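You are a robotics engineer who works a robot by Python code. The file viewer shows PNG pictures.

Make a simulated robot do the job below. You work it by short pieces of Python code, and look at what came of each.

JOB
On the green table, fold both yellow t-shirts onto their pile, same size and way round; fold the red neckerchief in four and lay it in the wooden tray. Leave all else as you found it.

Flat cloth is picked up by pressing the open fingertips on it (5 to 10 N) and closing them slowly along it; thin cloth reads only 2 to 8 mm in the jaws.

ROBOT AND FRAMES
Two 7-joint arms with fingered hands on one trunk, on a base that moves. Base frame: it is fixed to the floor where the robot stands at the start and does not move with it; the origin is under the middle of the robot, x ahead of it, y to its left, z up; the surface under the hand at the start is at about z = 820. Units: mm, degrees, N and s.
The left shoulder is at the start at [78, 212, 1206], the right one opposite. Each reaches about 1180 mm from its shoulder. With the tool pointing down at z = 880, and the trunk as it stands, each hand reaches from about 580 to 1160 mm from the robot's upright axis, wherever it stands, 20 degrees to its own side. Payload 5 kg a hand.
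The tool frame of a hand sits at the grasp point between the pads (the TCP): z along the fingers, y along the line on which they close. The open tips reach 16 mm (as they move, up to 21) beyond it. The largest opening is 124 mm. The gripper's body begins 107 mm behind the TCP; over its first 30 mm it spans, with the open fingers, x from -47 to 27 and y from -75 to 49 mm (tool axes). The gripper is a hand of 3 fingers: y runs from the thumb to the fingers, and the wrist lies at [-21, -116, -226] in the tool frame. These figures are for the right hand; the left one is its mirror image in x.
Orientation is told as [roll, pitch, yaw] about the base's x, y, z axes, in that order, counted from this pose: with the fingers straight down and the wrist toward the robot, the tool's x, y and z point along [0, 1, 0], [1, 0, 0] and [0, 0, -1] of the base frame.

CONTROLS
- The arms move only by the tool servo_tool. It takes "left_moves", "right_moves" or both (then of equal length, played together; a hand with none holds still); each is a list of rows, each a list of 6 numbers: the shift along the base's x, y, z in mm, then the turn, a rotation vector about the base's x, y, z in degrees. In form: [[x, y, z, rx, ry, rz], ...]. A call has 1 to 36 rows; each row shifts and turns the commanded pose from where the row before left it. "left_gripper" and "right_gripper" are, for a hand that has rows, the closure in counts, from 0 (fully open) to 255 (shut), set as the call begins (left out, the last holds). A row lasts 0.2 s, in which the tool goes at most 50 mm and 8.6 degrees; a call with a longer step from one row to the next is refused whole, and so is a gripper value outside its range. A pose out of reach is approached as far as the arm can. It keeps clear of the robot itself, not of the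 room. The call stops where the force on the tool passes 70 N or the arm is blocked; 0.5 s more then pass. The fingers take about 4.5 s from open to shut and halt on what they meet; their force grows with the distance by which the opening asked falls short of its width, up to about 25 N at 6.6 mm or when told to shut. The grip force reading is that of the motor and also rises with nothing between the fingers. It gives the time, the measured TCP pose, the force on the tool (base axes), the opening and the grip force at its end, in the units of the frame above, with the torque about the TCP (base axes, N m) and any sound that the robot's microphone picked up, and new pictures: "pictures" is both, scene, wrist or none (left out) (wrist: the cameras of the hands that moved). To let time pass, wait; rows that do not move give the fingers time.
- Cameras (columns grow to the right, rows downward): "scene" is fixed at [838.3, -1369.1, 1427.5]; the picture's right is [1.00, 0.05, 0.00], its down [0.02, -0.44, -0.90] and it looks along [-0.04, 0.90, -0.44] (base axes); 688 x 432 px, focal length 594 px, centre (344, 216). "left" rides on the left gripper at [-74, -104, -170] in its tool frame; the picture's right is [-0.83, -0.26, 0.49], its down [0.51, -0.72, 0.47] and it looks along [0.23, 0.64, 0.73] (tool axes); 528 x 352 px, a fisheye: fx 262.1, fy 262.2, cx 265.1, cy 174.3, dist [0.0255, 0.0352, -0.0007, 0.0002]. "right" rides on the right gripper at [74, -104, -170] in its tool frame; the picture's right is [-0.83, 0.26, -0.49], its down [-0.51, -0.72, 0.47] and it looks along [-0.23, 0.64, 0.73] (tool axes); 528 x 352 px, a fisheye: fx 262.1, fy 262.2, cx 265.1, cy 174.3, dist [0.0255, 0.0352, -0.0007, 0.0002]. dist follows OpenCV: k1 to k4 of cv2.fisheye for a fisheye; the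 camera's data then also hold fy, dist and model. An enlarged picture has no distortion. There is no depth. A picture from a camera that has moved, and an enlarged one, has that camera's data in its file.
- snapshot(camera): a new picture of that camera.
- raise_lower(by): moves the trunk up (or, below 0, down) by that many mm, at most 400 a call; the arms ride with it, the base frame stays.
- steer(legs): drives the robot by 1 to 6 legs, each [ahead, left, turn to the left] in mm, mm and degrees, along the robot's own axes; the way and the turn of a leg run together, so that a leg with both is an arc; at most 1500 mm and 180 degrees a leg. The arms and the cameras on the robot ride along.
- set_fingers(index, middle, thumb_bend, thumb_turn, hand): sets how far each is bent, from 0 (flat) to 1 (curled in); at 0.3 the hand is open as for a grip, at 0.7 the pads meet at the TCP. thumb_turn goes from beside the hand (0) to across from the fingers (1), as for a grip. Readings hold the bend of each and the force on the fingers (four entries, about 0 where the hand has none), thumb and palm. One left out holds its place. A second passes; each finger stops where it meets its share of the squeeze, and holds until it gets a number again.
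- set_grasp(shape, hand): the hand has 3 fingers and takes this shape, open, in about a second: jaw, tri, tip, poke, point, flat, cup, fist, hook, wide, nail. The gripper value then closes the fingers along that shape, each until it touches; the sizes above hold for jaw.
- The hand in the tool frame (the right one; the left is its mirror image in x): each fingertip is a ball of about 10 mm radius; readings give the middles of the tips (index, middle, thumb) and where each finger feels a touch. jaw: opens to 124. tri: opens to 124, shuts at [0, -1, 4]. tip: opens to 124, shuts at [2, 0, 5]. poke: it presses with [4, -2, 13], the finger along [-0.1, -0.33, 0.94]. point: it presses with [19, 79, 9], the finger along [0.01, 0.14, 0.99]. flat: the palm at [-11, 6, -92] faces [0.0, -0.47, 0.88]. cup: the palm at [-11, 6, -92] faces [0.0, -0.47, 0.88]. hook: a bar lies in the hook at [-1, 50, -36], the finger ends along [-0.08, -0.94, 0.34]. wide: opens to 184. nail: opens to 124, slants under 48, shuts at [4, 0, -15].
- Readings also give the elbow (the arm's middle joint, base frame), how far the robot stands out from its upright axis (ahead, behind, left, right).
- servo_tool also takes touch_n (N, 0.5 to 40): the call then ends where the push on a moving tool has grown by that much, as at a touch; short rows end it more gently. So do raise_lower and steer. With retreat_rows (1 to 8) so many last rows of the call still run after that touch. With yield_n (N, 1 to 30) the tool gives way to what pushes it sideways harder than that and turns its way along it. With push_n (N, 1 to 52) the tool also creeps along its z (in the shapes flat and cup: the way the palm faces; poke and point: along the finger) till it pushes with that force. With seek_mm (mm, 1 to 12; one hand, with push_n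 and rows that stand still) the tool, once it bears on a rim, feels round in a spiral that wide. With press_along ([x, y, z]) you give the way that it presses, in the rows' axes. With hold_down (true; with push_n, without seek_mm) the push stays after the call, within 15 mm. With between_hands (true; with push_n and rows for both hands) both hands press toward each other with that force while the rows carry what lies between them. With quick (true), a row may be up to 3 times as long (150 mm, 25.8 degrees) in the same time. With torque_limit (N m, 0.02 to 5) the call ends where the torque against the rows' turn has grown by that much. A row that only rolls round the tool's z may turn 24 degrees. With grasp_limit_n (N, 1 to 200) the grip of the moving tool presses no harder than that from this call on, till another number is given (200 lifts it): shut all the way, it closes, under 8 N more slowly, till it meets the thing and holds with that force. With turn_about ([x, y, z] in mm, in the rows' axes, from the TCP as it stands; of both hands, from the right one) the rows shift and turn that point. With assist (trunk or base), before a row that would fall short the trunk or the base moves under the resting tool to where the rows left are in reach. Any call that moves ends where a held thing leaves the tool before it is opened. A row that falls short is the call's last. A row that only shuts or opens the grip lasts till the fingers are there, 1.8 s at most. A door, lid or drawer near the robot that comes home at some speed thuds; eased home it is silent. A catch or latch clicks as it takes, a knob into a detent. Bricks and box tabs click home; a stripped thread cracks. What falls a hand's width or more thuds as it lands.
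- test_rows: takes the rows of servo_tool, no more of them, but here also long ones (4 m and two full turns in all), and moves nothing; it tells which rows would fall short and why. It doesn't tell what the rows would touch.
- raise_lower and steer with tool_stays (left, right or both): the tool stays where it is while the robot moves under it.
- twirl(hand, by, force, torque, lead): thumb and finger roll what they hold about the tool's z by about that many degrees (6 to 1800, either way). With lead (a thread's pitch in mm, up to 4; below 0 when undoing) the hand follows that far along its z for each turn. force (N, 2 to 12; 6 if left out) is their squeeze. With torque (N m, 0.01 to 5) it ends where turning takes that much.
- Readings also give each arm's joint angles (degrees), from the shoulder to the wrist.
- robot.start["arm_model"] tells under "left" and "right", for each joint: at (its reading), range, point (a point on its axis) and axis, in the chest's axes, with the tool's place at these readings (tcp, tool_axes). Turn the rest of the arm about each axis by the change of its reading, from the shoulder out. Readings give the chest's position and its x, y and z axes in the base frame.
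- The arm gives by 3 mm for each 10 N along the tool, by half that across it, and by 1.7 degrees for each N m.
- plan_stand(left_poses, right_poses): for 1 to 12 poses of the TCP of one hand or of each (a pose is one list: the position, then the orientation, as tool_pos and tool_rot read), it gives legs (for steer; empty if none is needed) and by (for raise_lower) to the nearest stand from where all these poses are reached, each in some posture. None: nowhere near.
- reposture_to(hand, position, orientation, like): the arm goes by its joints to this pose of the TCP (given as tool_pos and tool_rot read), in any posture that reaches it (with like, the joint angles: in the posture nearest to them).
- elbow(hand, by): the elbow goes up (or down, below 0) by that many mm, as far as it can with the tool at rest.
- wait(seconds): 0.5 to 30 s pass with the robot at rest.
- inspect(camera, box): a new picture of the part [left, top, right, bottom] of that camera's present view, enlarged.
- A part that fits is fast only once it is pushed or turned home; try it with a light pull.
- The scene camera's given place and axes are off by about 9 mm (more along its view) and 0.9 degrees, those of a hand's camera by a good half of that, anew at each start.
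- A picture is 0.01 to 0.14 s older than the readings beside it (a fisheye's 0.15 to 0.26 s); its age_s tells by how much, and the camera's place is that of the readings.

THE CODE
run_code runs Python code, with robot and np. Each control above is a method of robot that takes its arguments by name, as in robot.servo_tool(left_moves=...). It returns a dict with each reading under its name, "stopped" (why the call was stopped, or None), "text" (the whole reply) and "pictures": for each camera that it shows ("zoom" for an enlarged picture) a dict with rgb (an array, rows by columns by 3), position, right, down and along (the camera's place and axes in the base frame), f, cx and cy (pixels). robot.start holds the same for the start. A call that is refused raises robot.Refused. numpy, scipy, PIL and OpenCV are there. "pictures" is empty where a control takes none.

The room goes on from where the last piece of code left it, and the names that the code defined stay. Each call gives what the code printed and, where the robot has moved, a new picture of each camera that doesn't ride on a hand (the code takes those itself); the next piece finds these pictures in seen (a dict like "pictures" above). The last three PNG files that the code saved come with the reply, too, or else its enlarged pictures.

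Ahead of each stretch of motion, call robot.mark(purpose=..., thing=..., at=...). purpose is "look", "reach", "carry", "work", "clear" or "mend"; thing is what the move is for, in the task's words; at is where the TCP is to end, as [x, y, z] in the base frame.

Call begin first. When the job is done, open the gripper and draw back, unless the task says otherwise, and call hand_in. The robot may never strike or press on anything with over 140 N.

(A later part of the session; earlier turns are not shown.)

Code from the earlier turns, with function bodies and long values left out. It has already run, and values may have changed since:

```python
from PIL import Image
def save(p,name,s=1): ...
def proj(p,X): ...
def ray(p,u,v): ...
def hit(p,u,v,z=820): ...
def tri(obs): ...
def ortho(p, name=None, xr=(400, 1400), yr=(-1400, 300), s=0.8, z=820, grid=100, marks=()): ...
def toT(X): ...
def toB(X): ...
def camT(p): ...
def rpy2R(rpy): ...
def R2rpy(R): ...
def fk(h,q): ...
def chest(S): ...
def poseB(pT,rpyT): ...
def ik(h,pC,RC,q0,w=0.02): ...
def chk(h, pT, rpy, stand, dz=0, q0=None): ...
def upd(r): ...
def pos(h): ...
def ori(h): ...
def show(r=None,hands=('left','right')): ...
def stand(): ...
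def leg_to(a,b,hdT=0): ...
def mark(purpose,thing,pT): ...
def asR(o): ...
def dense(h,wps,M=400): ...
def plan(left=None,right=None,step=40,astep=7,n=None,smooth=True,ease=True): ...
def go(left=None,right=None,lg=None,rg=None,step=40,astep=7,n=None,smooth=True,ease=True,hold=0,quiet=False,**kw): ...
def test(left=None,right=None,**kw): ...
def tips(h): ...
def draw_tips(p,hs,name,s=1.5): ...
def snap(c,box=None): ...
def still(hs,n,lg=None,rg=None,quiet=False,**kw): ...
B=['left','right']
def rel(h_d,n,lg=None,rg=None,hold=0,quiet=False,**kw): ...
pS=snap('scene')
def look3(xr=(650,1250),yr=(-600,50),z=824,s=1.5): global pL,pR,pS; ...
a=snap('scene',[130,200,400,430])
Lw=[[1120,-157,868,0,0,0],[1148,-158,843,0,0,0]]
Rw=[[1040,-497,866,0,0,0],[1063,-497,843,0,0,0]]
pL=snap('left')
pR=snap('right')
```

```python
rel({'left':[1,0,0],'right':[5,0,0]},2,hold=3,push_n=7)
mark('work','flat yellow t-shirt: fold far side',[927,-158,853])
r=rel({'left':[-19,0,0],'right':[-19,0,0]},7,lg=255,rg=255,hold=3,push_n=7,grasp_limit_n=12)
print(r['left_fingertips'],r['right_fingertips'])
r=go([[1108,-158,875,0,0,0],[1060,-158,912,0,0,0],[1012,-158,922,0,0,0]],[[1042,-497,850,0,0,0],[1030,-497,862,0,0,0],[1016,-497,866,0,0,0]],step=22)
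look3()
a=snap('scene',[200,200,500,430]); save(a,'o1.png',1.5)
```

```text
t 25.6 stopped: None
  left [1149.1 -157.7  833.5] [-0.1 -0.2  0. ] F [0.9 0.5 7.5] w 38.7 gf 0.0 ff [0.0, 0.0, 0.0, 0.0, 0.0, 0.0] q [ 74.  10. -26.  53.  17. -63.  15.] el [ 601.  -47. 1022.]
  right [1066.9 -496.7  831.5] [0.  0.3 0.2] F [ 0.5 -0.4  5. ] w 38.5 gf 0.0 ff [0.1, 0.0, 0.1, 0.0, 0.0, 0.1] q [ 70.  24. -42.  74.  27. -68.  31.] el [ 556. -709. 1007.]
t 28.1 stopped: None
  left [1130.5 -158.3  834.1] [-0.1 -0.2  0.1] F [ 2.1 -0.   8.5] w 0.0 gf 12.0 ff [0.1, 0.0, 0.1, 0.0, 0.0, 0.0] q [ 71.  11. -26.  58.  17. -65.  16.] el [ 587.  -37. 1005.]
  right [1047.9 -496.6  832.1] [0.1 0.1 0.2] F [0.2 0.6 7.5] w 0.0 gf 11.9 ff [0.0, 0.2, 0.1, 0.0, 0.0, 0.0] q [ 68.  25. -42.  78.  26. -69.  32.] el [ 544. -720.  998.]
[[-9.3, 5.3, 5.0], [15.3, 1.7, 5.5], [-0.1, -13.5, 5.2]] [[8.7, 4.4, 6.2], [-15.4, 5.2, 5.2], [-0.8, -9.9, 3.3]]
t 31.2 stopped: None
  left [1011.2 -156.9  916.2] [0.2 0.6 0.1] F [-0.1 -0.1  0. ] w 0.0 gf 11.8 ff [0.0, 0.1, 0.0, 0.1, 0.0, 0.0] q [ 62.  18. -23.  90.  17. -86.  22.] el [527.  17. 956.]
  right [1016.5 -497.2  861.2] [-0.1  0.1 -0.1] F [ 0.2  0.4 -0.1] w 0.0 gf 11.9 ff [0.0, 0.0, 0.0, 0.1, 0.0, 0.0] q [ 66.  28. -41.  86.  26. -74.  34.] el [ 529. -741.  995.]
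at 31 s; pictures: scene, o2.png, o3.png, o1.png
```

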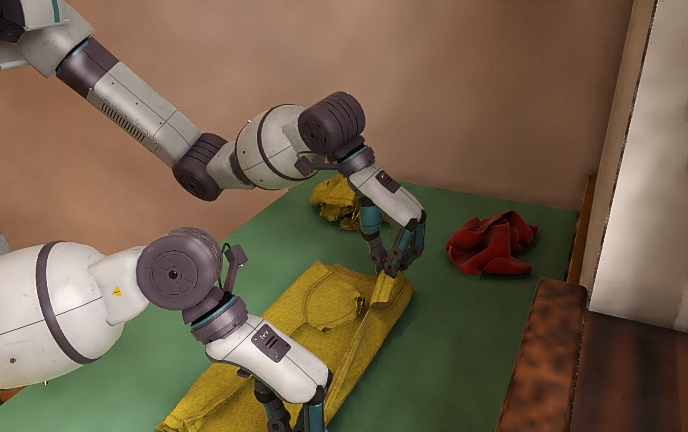

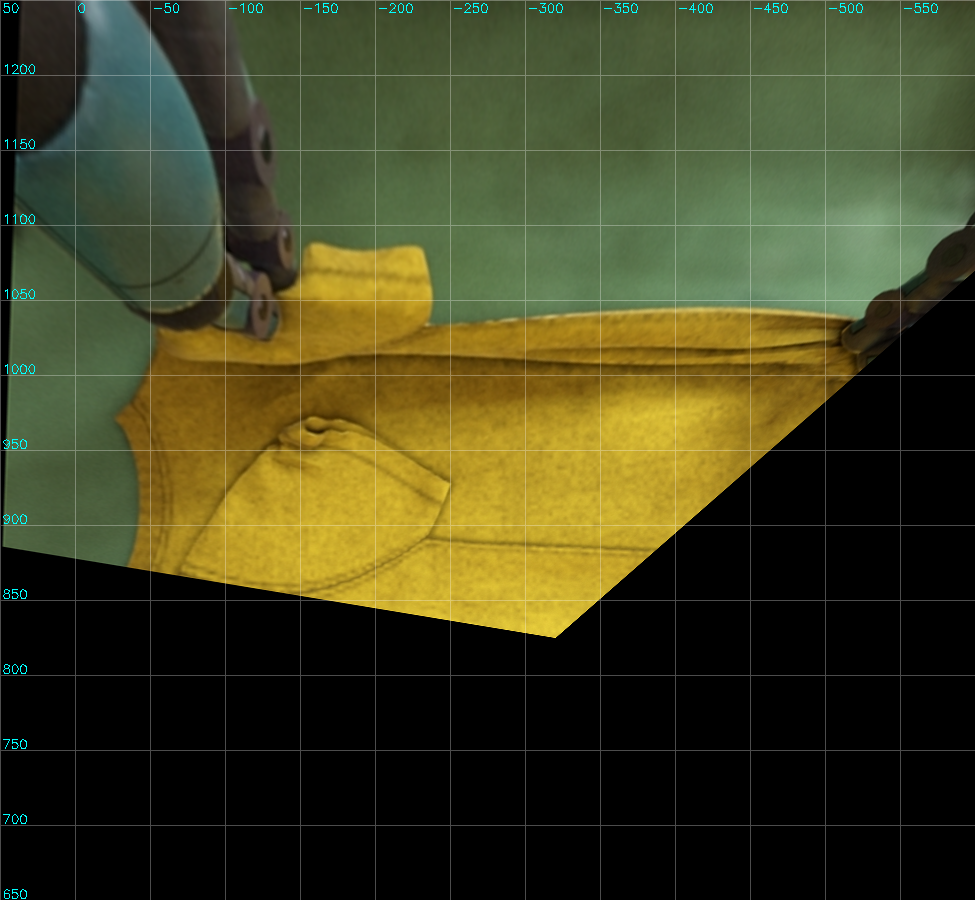

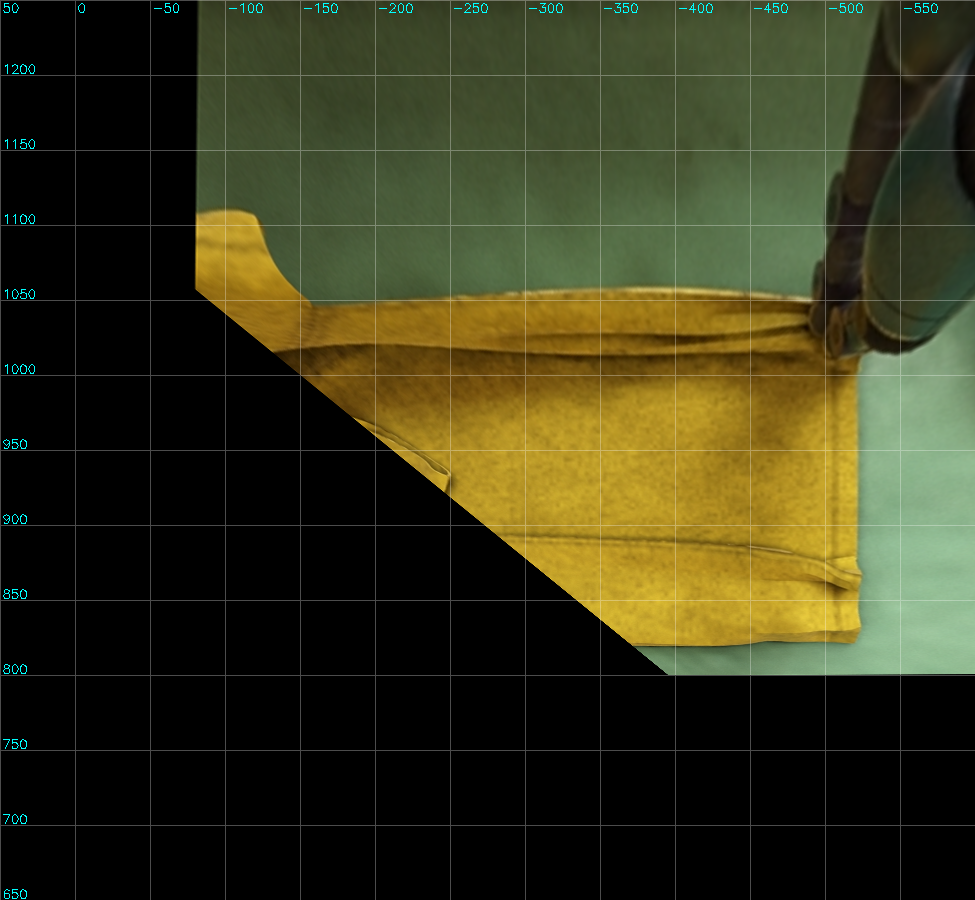

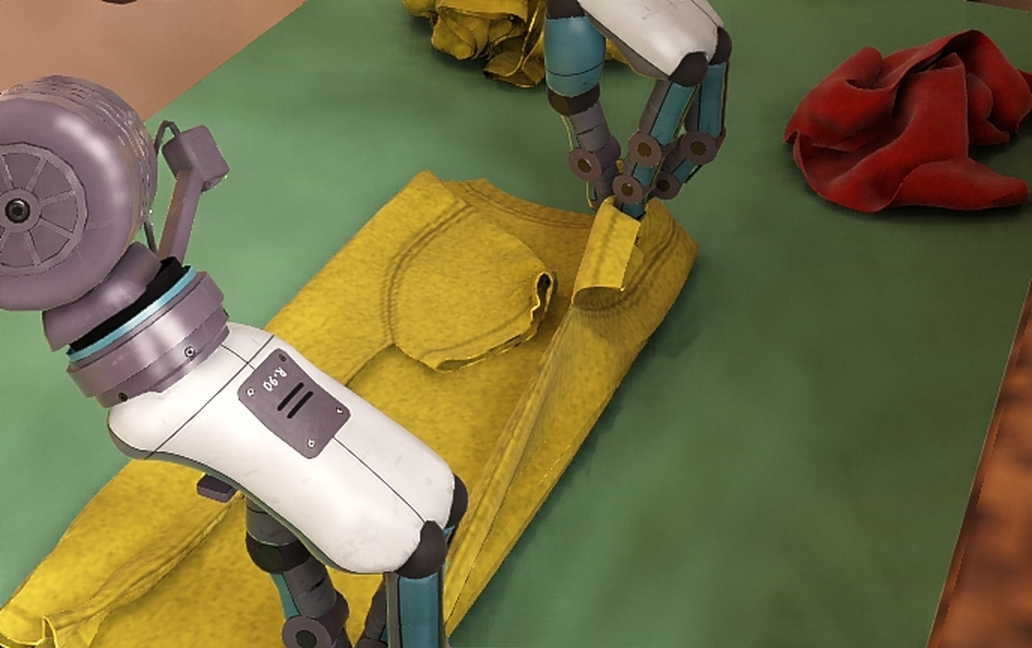

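```python
r=go([[968,-158,902,0,0,0],[938,-158,875,0,0,0],[925,-158,855,0,0,0]],[[1003,-497,860,0,0,0],[992,-497,855,0,0,0],[986,-497,849,0,0,0]],step=20)
look3()
a=snap('scene',[200,200,500,430]); ortho(a,'o1.png',xr=(650,1250),yr=(-600,50),s=1.5,z=824,grid=50)
```

```text
t 33.0 stopped: None
  left [ 925.1 -158.3  855.1] [-0.1 -0.1 -0.4] F [ 0.1 -0.4 -0.1] w 0.0 gf 11.6 ff [0.1, 0.0, 0.1, 0.0, 0.0, 0.0] q [ 50.  21. -23. 102.  16. -84.  26.] el [445.  46. 904.]
  right [ 986.2 -497.1  849.4] [-0.1  0.  -0.1] F [0.4 0.5 0.3] w 0.0 gf 11.7 ff [0.1, 0.1, 0.0, 0.0, 0.0, 0.0] q [ 63.  30. -40.  91.  25. -75.  36.] el [ 508. -755.  982.]
at 33 s; pictures: scene, o2.png, o3.png, o1.png
```

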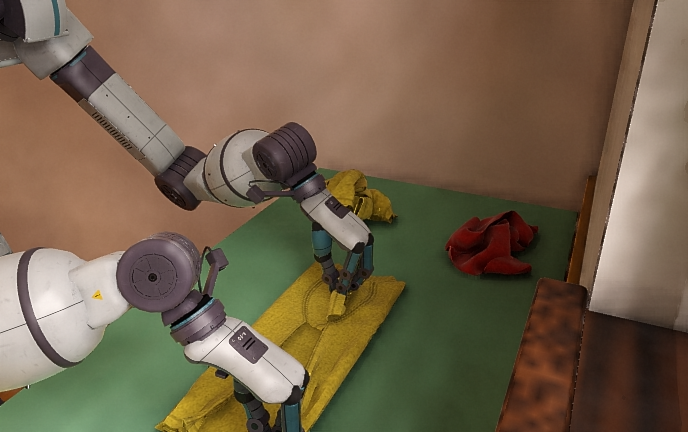

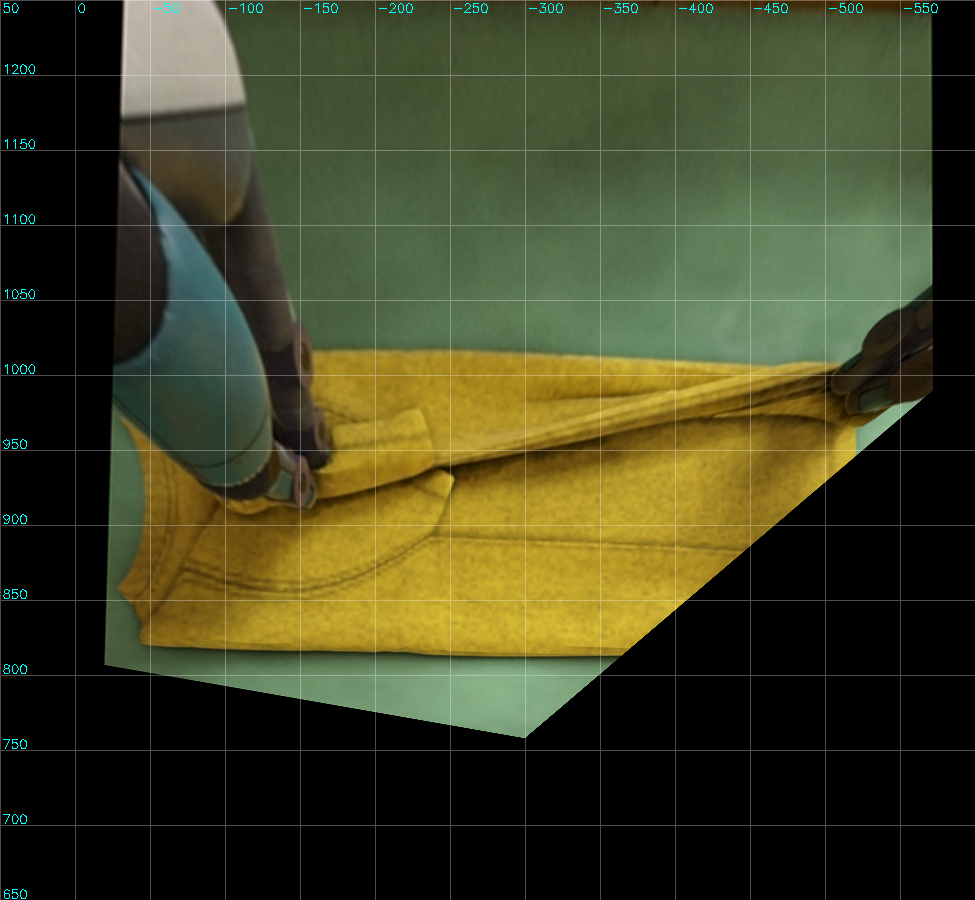

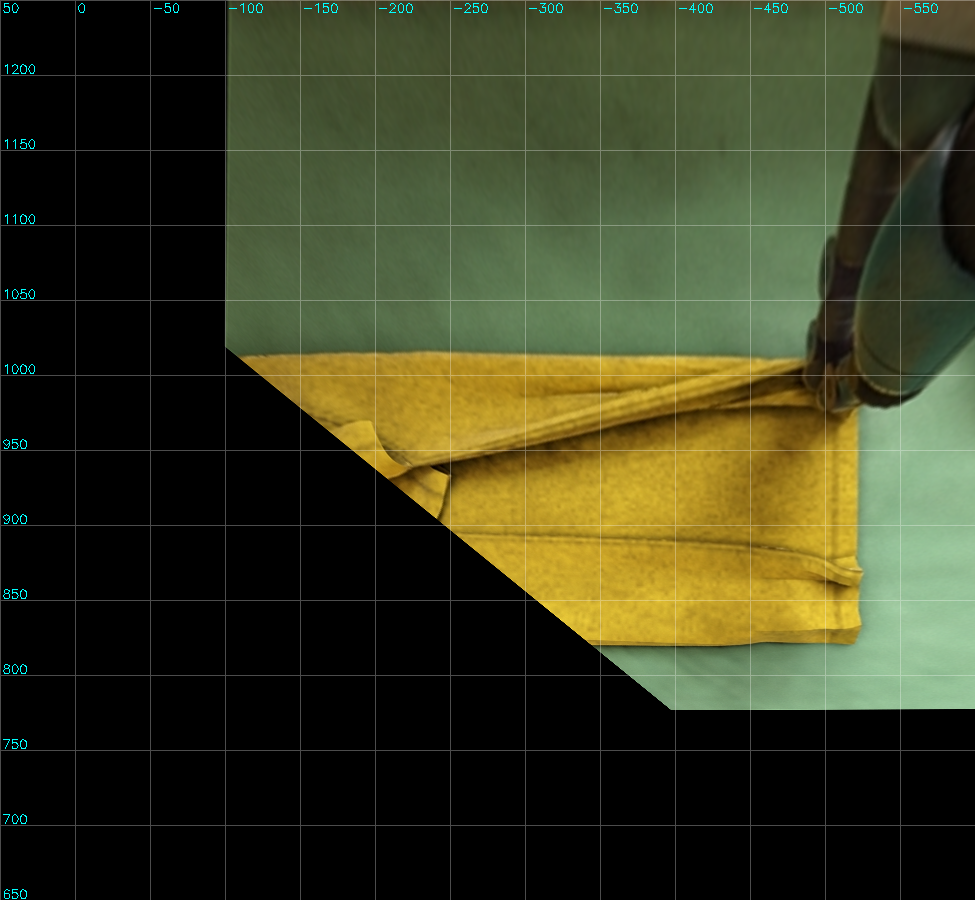

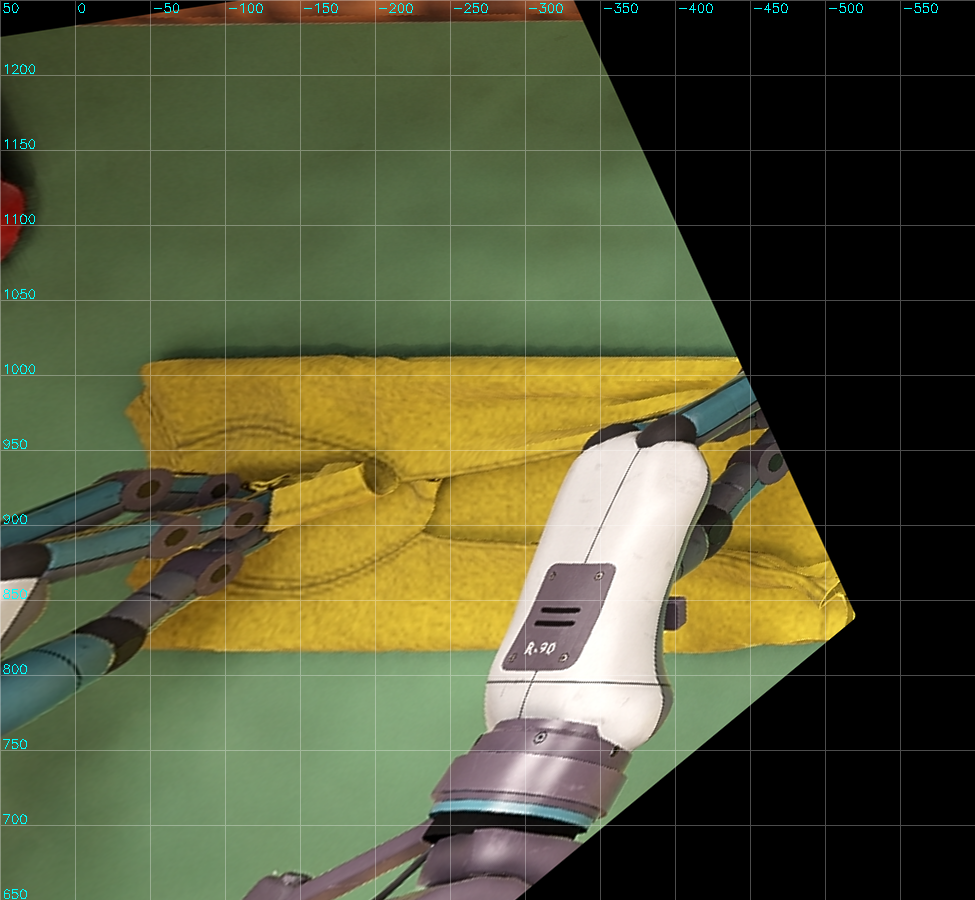

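```python
mark('clear','flat yellow t-shirt: far flap',[835,-158,900])
r=go([[902,-158,854,0,0,0],[868,-158,855,0,0,0],[835,-158,890,0,0,0]],[[966,-497,846,0,0,0],[930,-497,847,0,0,0],[895,-497,885,0,0,0]],step=7,lg=175,rg=175)
look3()
a=snap('scene',[140,230,420,430]); save(a,'o1.png',1.5)
```

```text
t 37.2 stopped: None
  left [ 835.2 -157.5  889.7] [-0.1 -0.1  0.1] F [-0.   0.1 -0.5] w 39.1 gf 0.2 ff [0.0, 0.1, 0.0, 0.0, 0.0, 0.1] q [ 43.  24. -21. 118.  16. -93.  29.] el [398.  69. 890.]
  right [ 894.3 -497.1  884.3] [-0.1  0.  -0.1] F [ 0.1  0.1 -0.1] w 39.1 gf 0.2 ff [0.0, 0.0, 0.1, 0.0, 0.1, 0.0] q [ 58.  36. -39. 108.  26. -83.  43.] el [ 463. -800.  979.]
at 37 s; pictures: scene, o2.png, o3.png, o1.png
```

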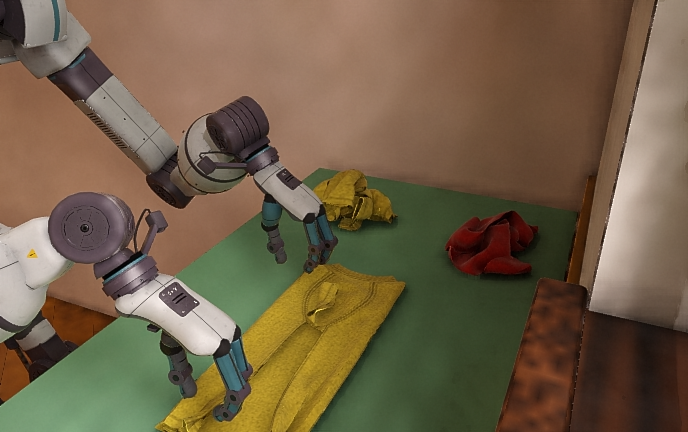

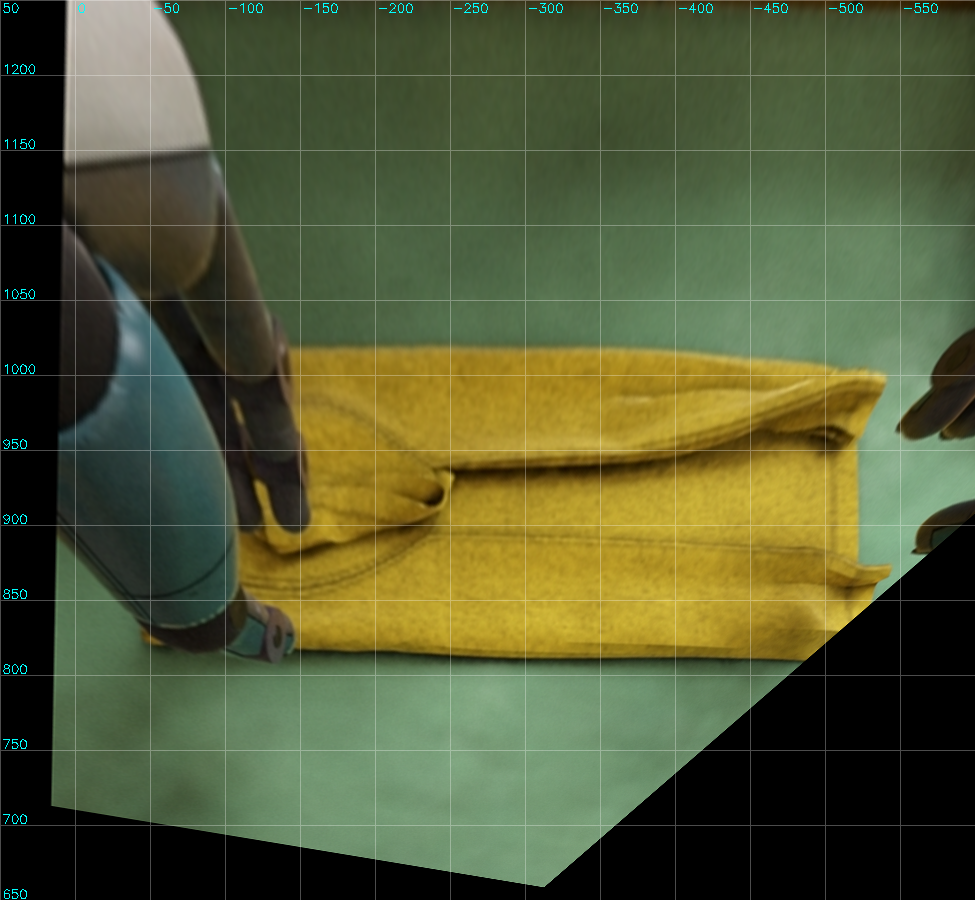

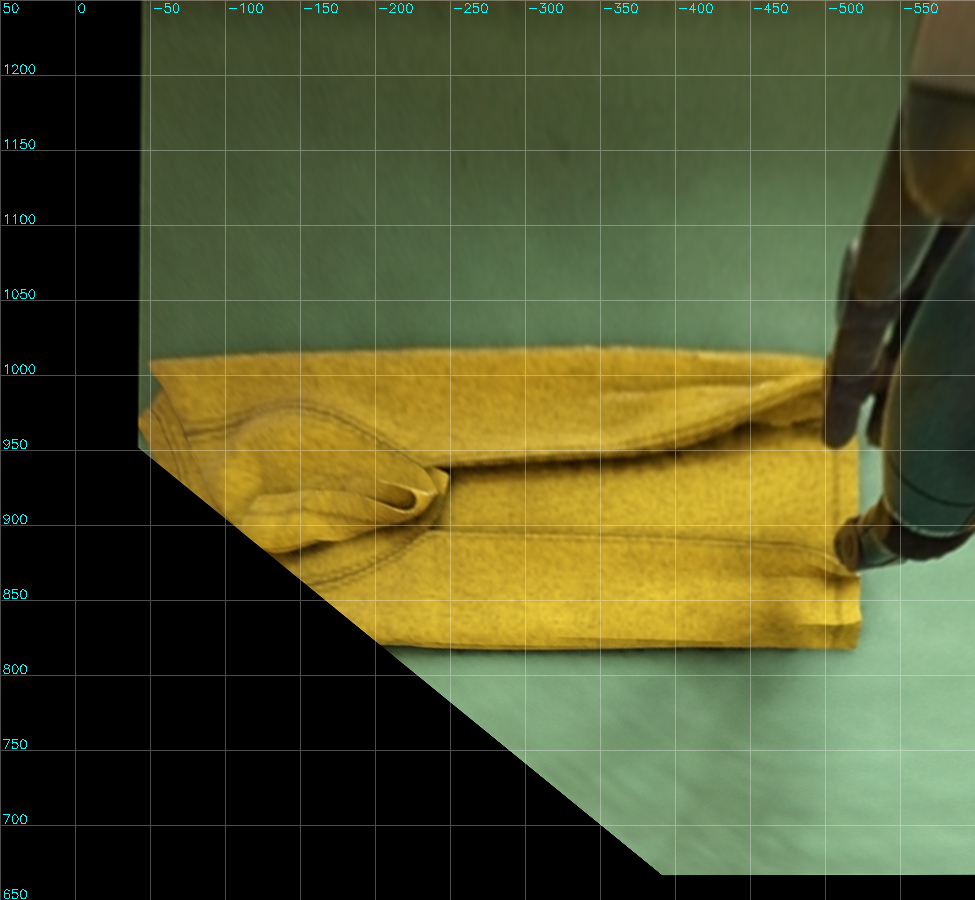

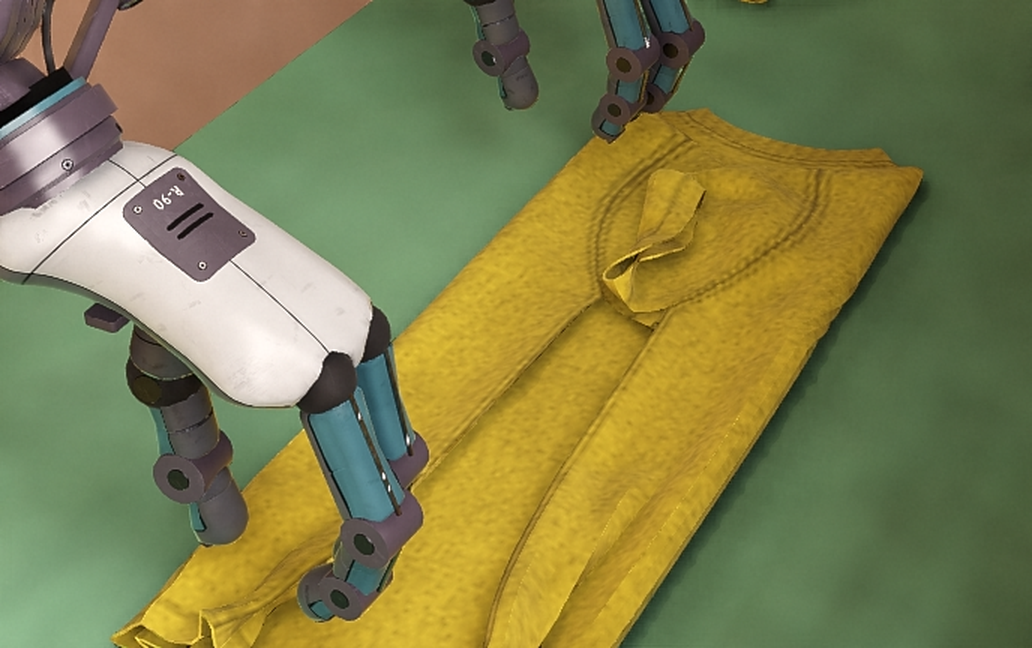

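```python
Lw=[[930,-330,910,0,0,-50],[982,-470,885,0,0,-88],[982,-487,862,0,0,-90]]
Rw=[[865,-500,900,0,0,50],[846,-490,885,0,0,88],[846,-487,862,0,0,90]]
L2=[[982,-430,920,0,0,-90],[982,-280,985,0,0,-90],[982,-104,860,0,0,-90]]
R2=[[846,-430,920,0,0,90],[846,-280,985,0,0,90],[846,-97,860,0,0,90]]
test(Lw+L2,Rw+R2,step=48,astep=8.4)
```

```text
every row is in reach
left fingertips at the last pose, as now bent (base frame): [[853.0, -489.0, 856.0], [874.0, -497.0, 856.0], [882.0, -437.0, 857.0]]
right fingertips at the last pose, as now bent (base frame): [[752.0, -376.0, 855.0], [775.0, -385.0, 855.0], [738.0, -434.0, 857.0]]
at 37 s; pictures: scene
```

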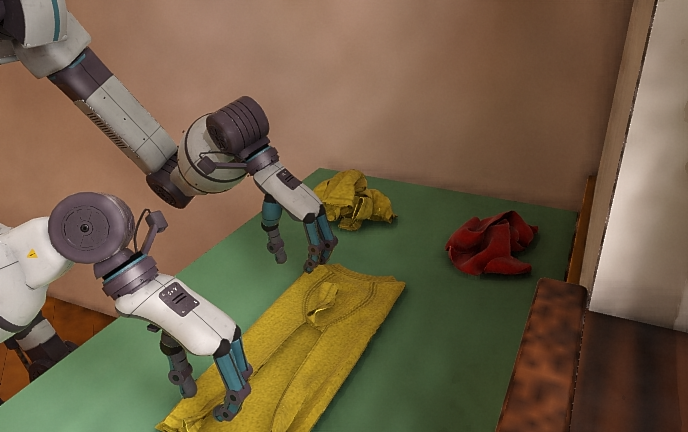

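```python
mark('reach','flat yellow t-shirt: hem corners',Lw[-1][:3])
go(Lw,Rw,step=40,astep=7.5,lg=170,rg=170)
print(tips('left'),tips('right'))
pL=snap('left'); pR=snap('right'); save(pL,'z1.png',2); save(pR,'z2.png',2)
a=ortho(pL,None,xr=(750,1100),yr=(-600,-350),s=2.2,z=824,grid=50,marks=np.r_[tips('left'),tips('right')])
b=ortho(pR,None,xr=(750,1100),yr=(-600,-350),s=2.2,z=824,grid=50,marks=np.r_[tips('left'),tips('right')])
Image.fromarray(np.hstack([a,b])).save('o1.png')
```

```text
t 40.9 stopped: None
  left [ 981.8 -487.   862.3] [  0.3  -0.1 -90.1] F [-0.1  0.1 -0.1] w 40.9 gf 0.1 ff [0.0, 0.0, 0.0, 0.1, 0.0, 0.0] q [ 78.  -2. -40.  52.  63. -79. -58.] el [ 619. -153. 1044.]
  right [ 846.5 -486.1  862.1] [ 0.3 -0.2 90. ] F [0.  0.  0.1] w 41.6 gf 0.0 ff [0.0, 0.0, 0.0, 0.1, 0.0, 0.0] q [ 66.  40. -45.  92.  87. -79. -56.] el [ 492. -827. 1031.]
[[ 973.8 -516.9  856.8]
 [ 996.1 -517.1  857.2]
 [ 981.6 -455.6  858.4]] [[ 839.  -456.1  857.1]
 [ 862.  -455.6  856.3]
 [ 846.8 -518.8  858.8]]
at 41 s; pictures: scene, z1.png, z2.png, o1.png
```

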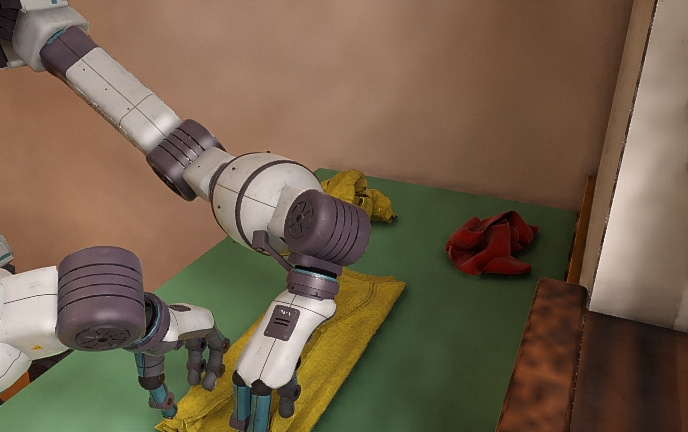

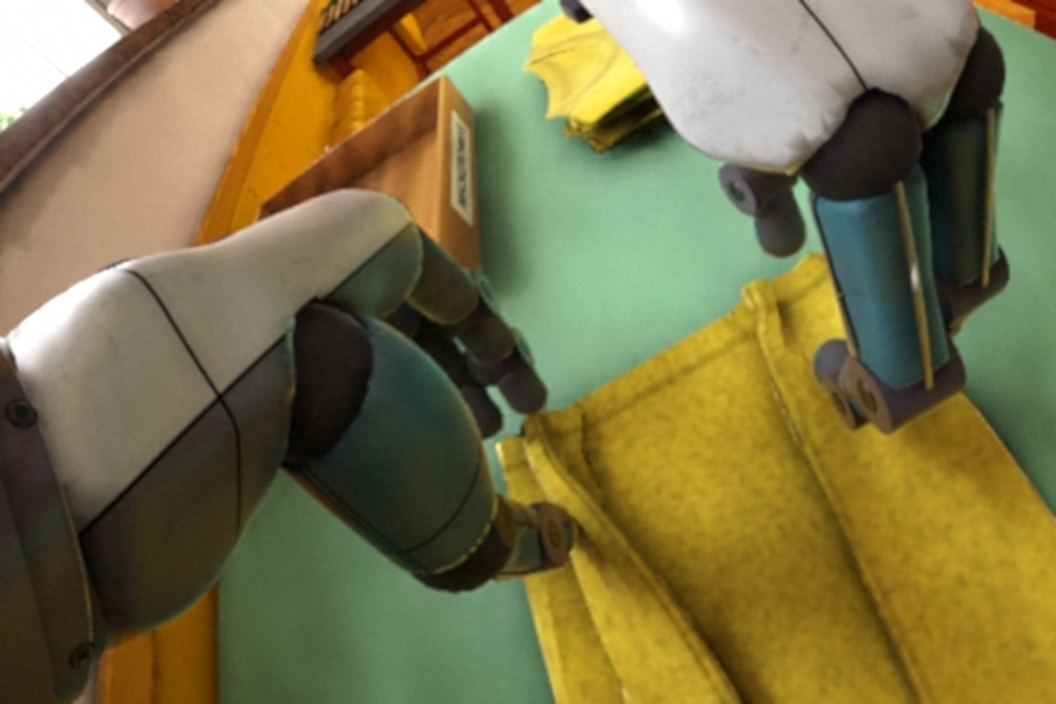

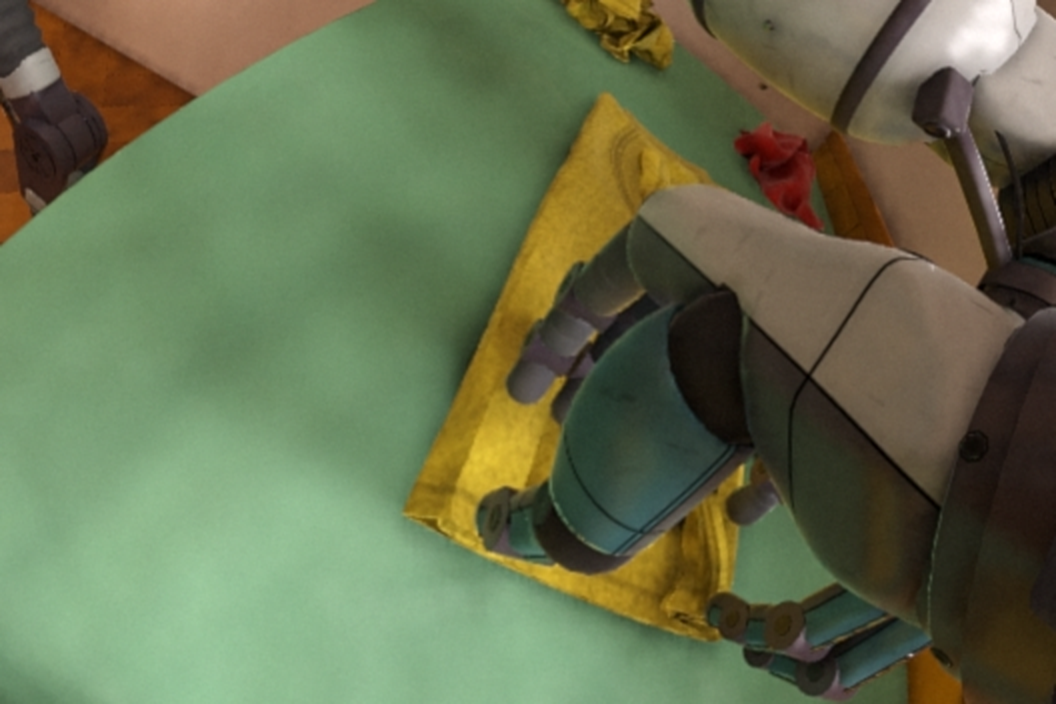

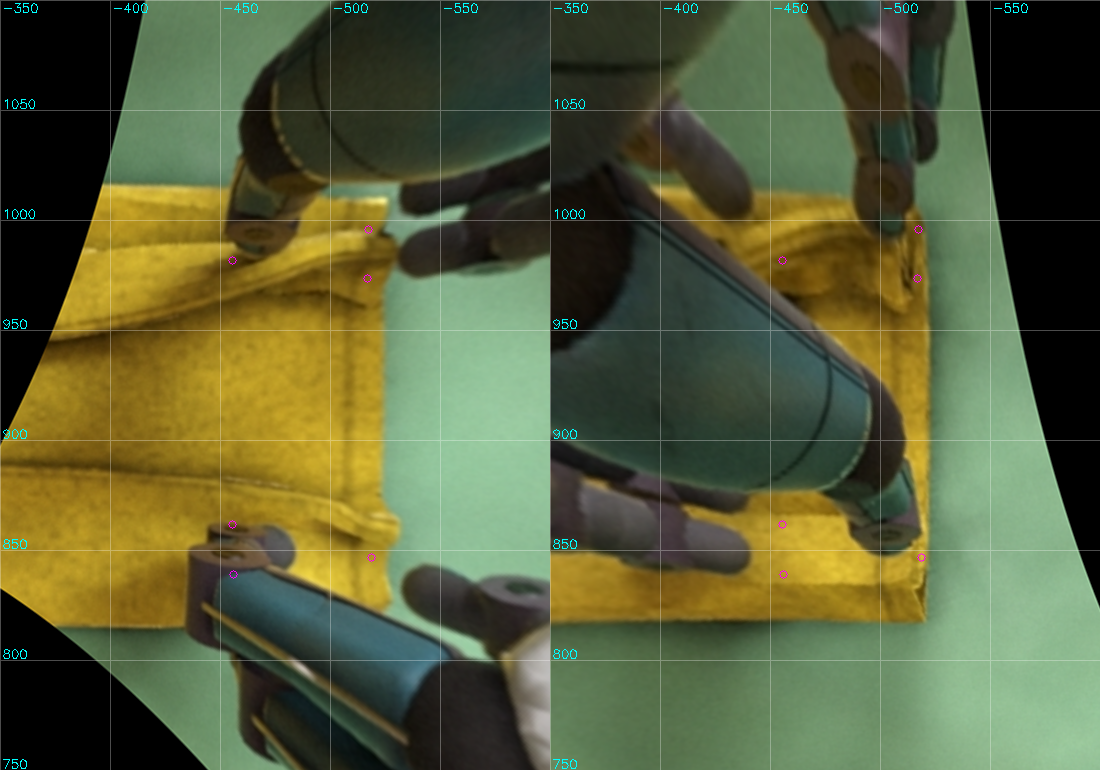

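```python
go([[983,-488,845,0,0,-90]],[[846,-486,845,0,0,90]],step=12,quiet=True)
still(B,6,push_n=7)
mark('work','flat yellow t-shirt: fold in half',[983,-104,865])
r=rel({'left':[0,19,0],'right':[0,23,0]},7,lg=255,rg=255,hold=3,push_n=7,grasp_limit_n=15)
print(r['left_fingertips'],r['right_fingertips'])
r=go([[983,-450,885,0,0,-90],[983,-400,945,0,0,-90]],[[846,-445,885,0,0,90],[846,-395,945,0,0,90]],step=25)
pL=snap('left'); pR=snap('right'); save(pL,'z1.png',2); save(pR,'z2.png',2)
a=snap('scene',[120,230,400,430]); save(a,'o1.png',1.5)
```

```text
t 43.8 stopped: None
  left [ 983.3 -488.3  837.1] [  0.2   0.3 -90. ] F [0.3 0.2 6.7] w 40.7 gf 0.1 ff [0.0, 0.0, 0.0, 0.0, 0.0, 0.1] q [ 78.  -2. -42.  49.  64. -77. -60.] el [ 620. -155. 1045.]
  right [ 845.8 -486.4  834.3] [-0.5 -0.1 90. ] F [ 1.5 -0.2  6.7] w 39.8 gf 0.1 ff [0.0, 0.0, 0.1, 0.0, 0.0, 0.0] q [ 64.  40. -45.  90.  85. -77. -58.] el [ 484. -825. 1020.]
t 46.3 stopped: None
  left [ 982.8 -469.5  838. ] [  0.2   0.3 -90. ] F [-0.3 -0.3  5.6] w 0.0 gf 15.5 ff [0.0, 0.0, 0.1, 0.0, 0.0, 0.0] q [ 78.   0. -42.  51.  65. -78. -60.] el [ 618. -140. 1039.]
  right [ 845.1 -463.4  834.6] [-0.3  0.2 90.1] F [ 0.8 -0.   6.6] w 0.0 gf 15.2 ff [0.1, 0.1, 0.0, 0.1, 0.0, 0.0] q [ 65.  38. -46.  91.  84. -77. -56.] el [ 493. -812. 1016.]
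[[-8.1, 11.8, 5.0], [15.3, 7.2, 4.5], [-0.6, -12.5, 3.4]] [[8.7, 6.2, 5.6], [-15.8, 4.9, 4.5], [-1.2, -15.6, 3.9]]
t 48.3 stopped: None
  left [ 982.8 -400.1  940.6] [ -0.1  -0.4 -89.9] F [-0.4 -0.3 -0.1] w 0.0 gf 15.2 ff [0.0, 0.0, 0.0, 0.1, 0.0, 0.0] q [ 80.   7. -38.  63.  68. -87. -54.] el [ 627.  -80. 1055.]
  right [ 846.8 -395.4  942.1] [ 0.4  0.  90.1] F [ 0.1  0.1 -0.4] w 0.0 gf 14.8 ff [0.0, 0.0, 0.0, 0.0, 0.1, 0.0] q [ 72.  33. -46.  96.  84. -83. -44.] el [ 541. -781. 1042.]
at 51 s; pictures: scene, z1.png, z2.png, o1.png
```

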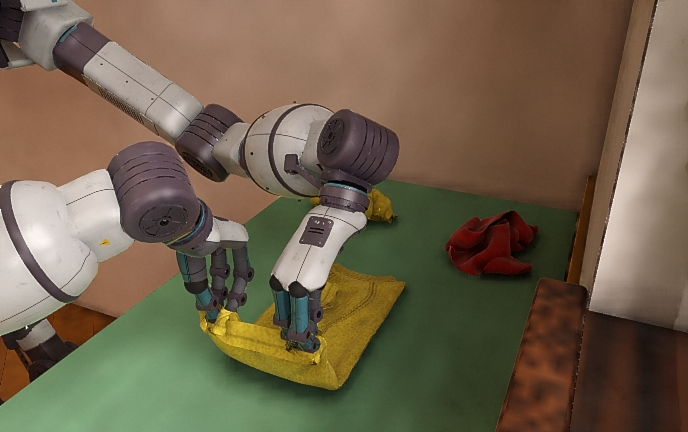

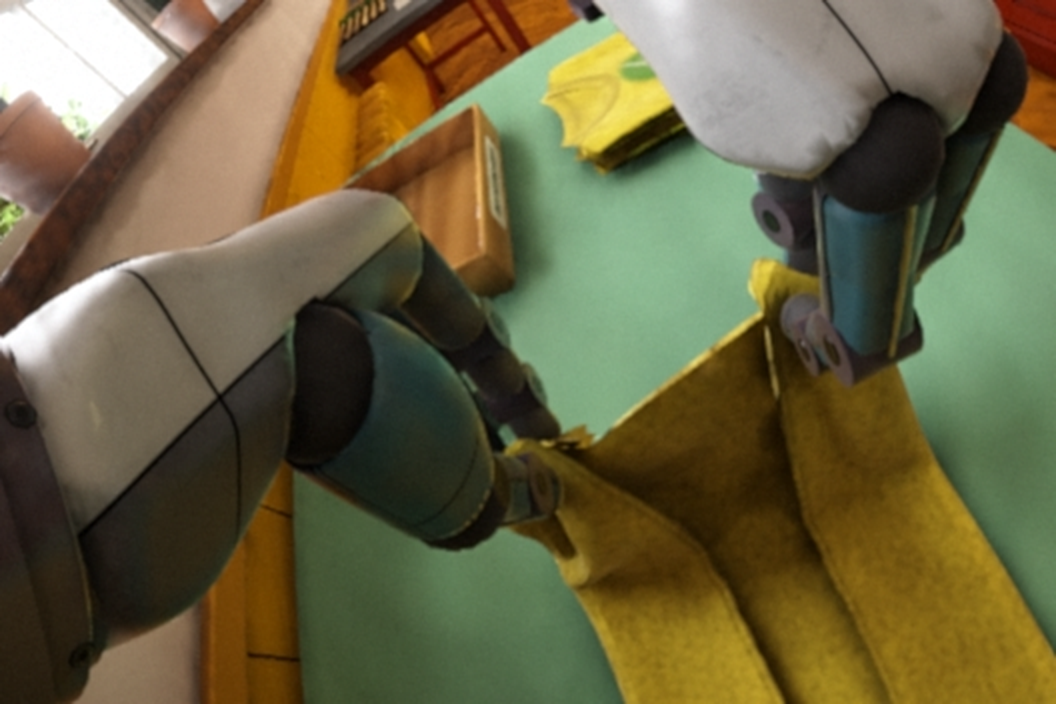

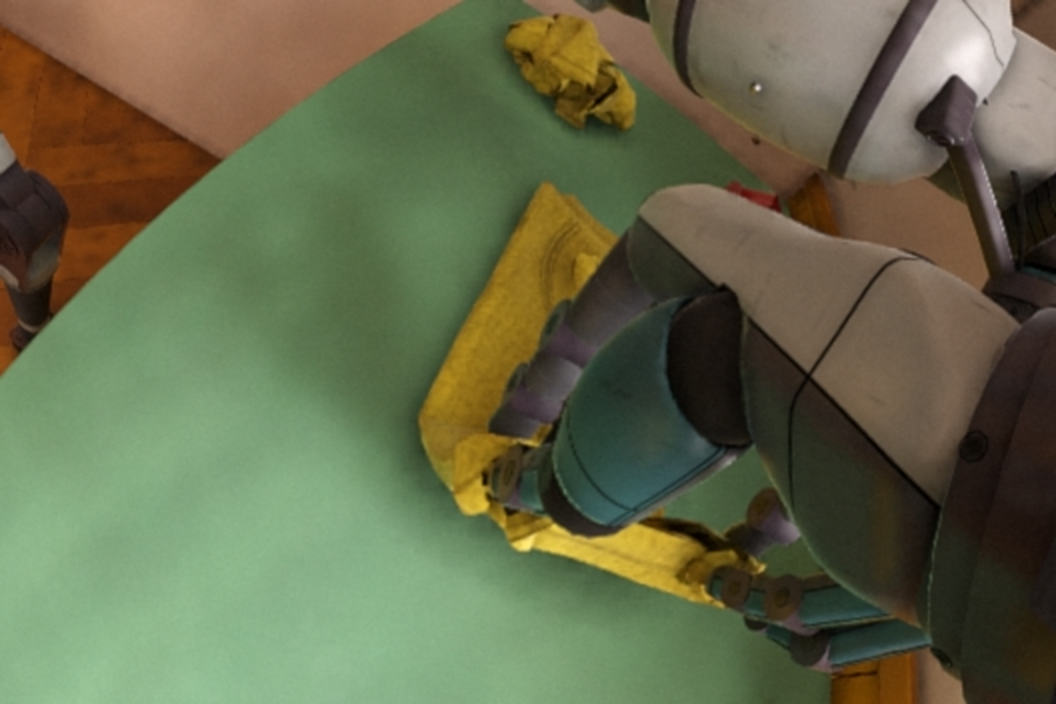

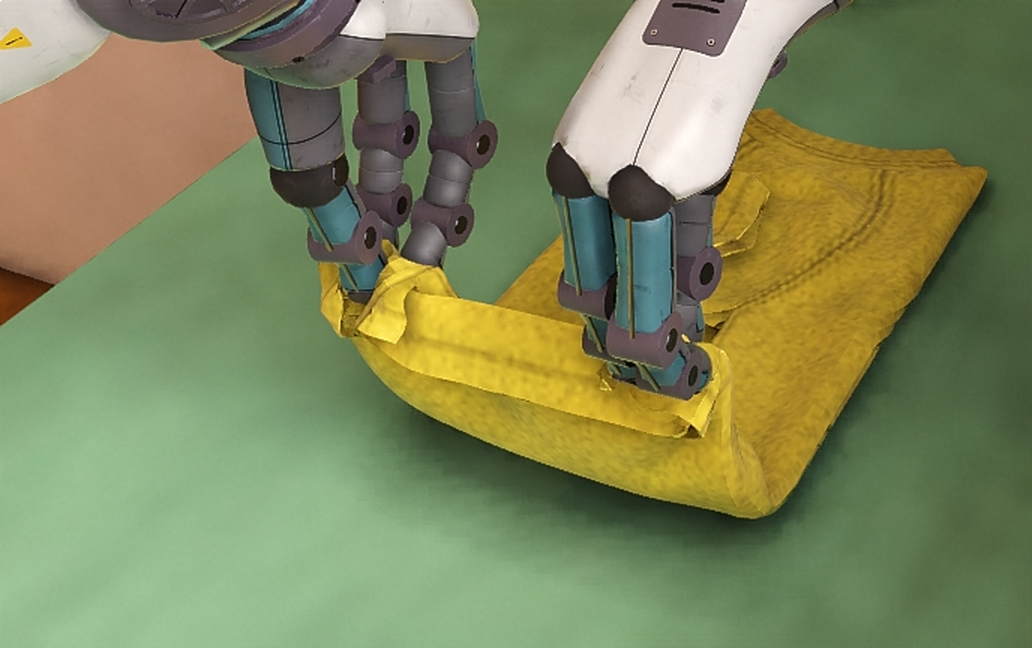

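```python
r=go([[983,-340,975,0,0,-90],[983,-270,982,0,0,-90],[983,-190,955,0,0,-90],[983,-130,905,0,0,-90],[983,-108,866,0,0,-90]],
     [[846,-335,975,0,0,90],[846,-265,982,0,0,90],[846,-185,955,0,0,90],[846,-125,905,0,0,90],[846,-102,866,0,0,90]],step=30)
a=snap('scene',[200,220,460,400]); save(a,'z1.png',1.5)
pL=snap('left'); pR=snap('right')
A=ortho(pL,None,xr=(750,1100),yr=(-350,0),s=1.8,z=830,grid=50)
Bb=ortho(pR,None,xr=(750,1100),yr=(-350,0),s=1.8,z=830,grid=50)
Image.fromarray(np.hstack([A,Bb])).save('o1.png')
ortho(a,'o2.png',xr=(750,1100),yr=(-350,0),s=2.2,z=828,grid=50)
```

```text
t 54.6 stopped: None
  left [ 983.7 -107.8  865.4] [ -0.2   0.  -90. ] F [-0.4 -0.6  0.1] w 0.0 gf 14.7 ff [0.1, 0.0, 0.1, 0.0, 0.1, 0.0] q [ 73.  25. -30.  61.  76. -92. -74.] el [ 570.   72. 1036.]
  right [ 846.1 -102.2  865.9] [-0.2 -0.2 90.1] F [ 0.3 -0.1  0.2] w 0.0 gf 15.1 ff [0.0, 0.0, 0.1, 0.1, 0.0, 0.0] q [ 75.   7. -59.  78.  68. -72. -35.] el [ 603. -565. 1017.]
at 55 s; pictures: scene, z1.png, o1.png, o2.png
```

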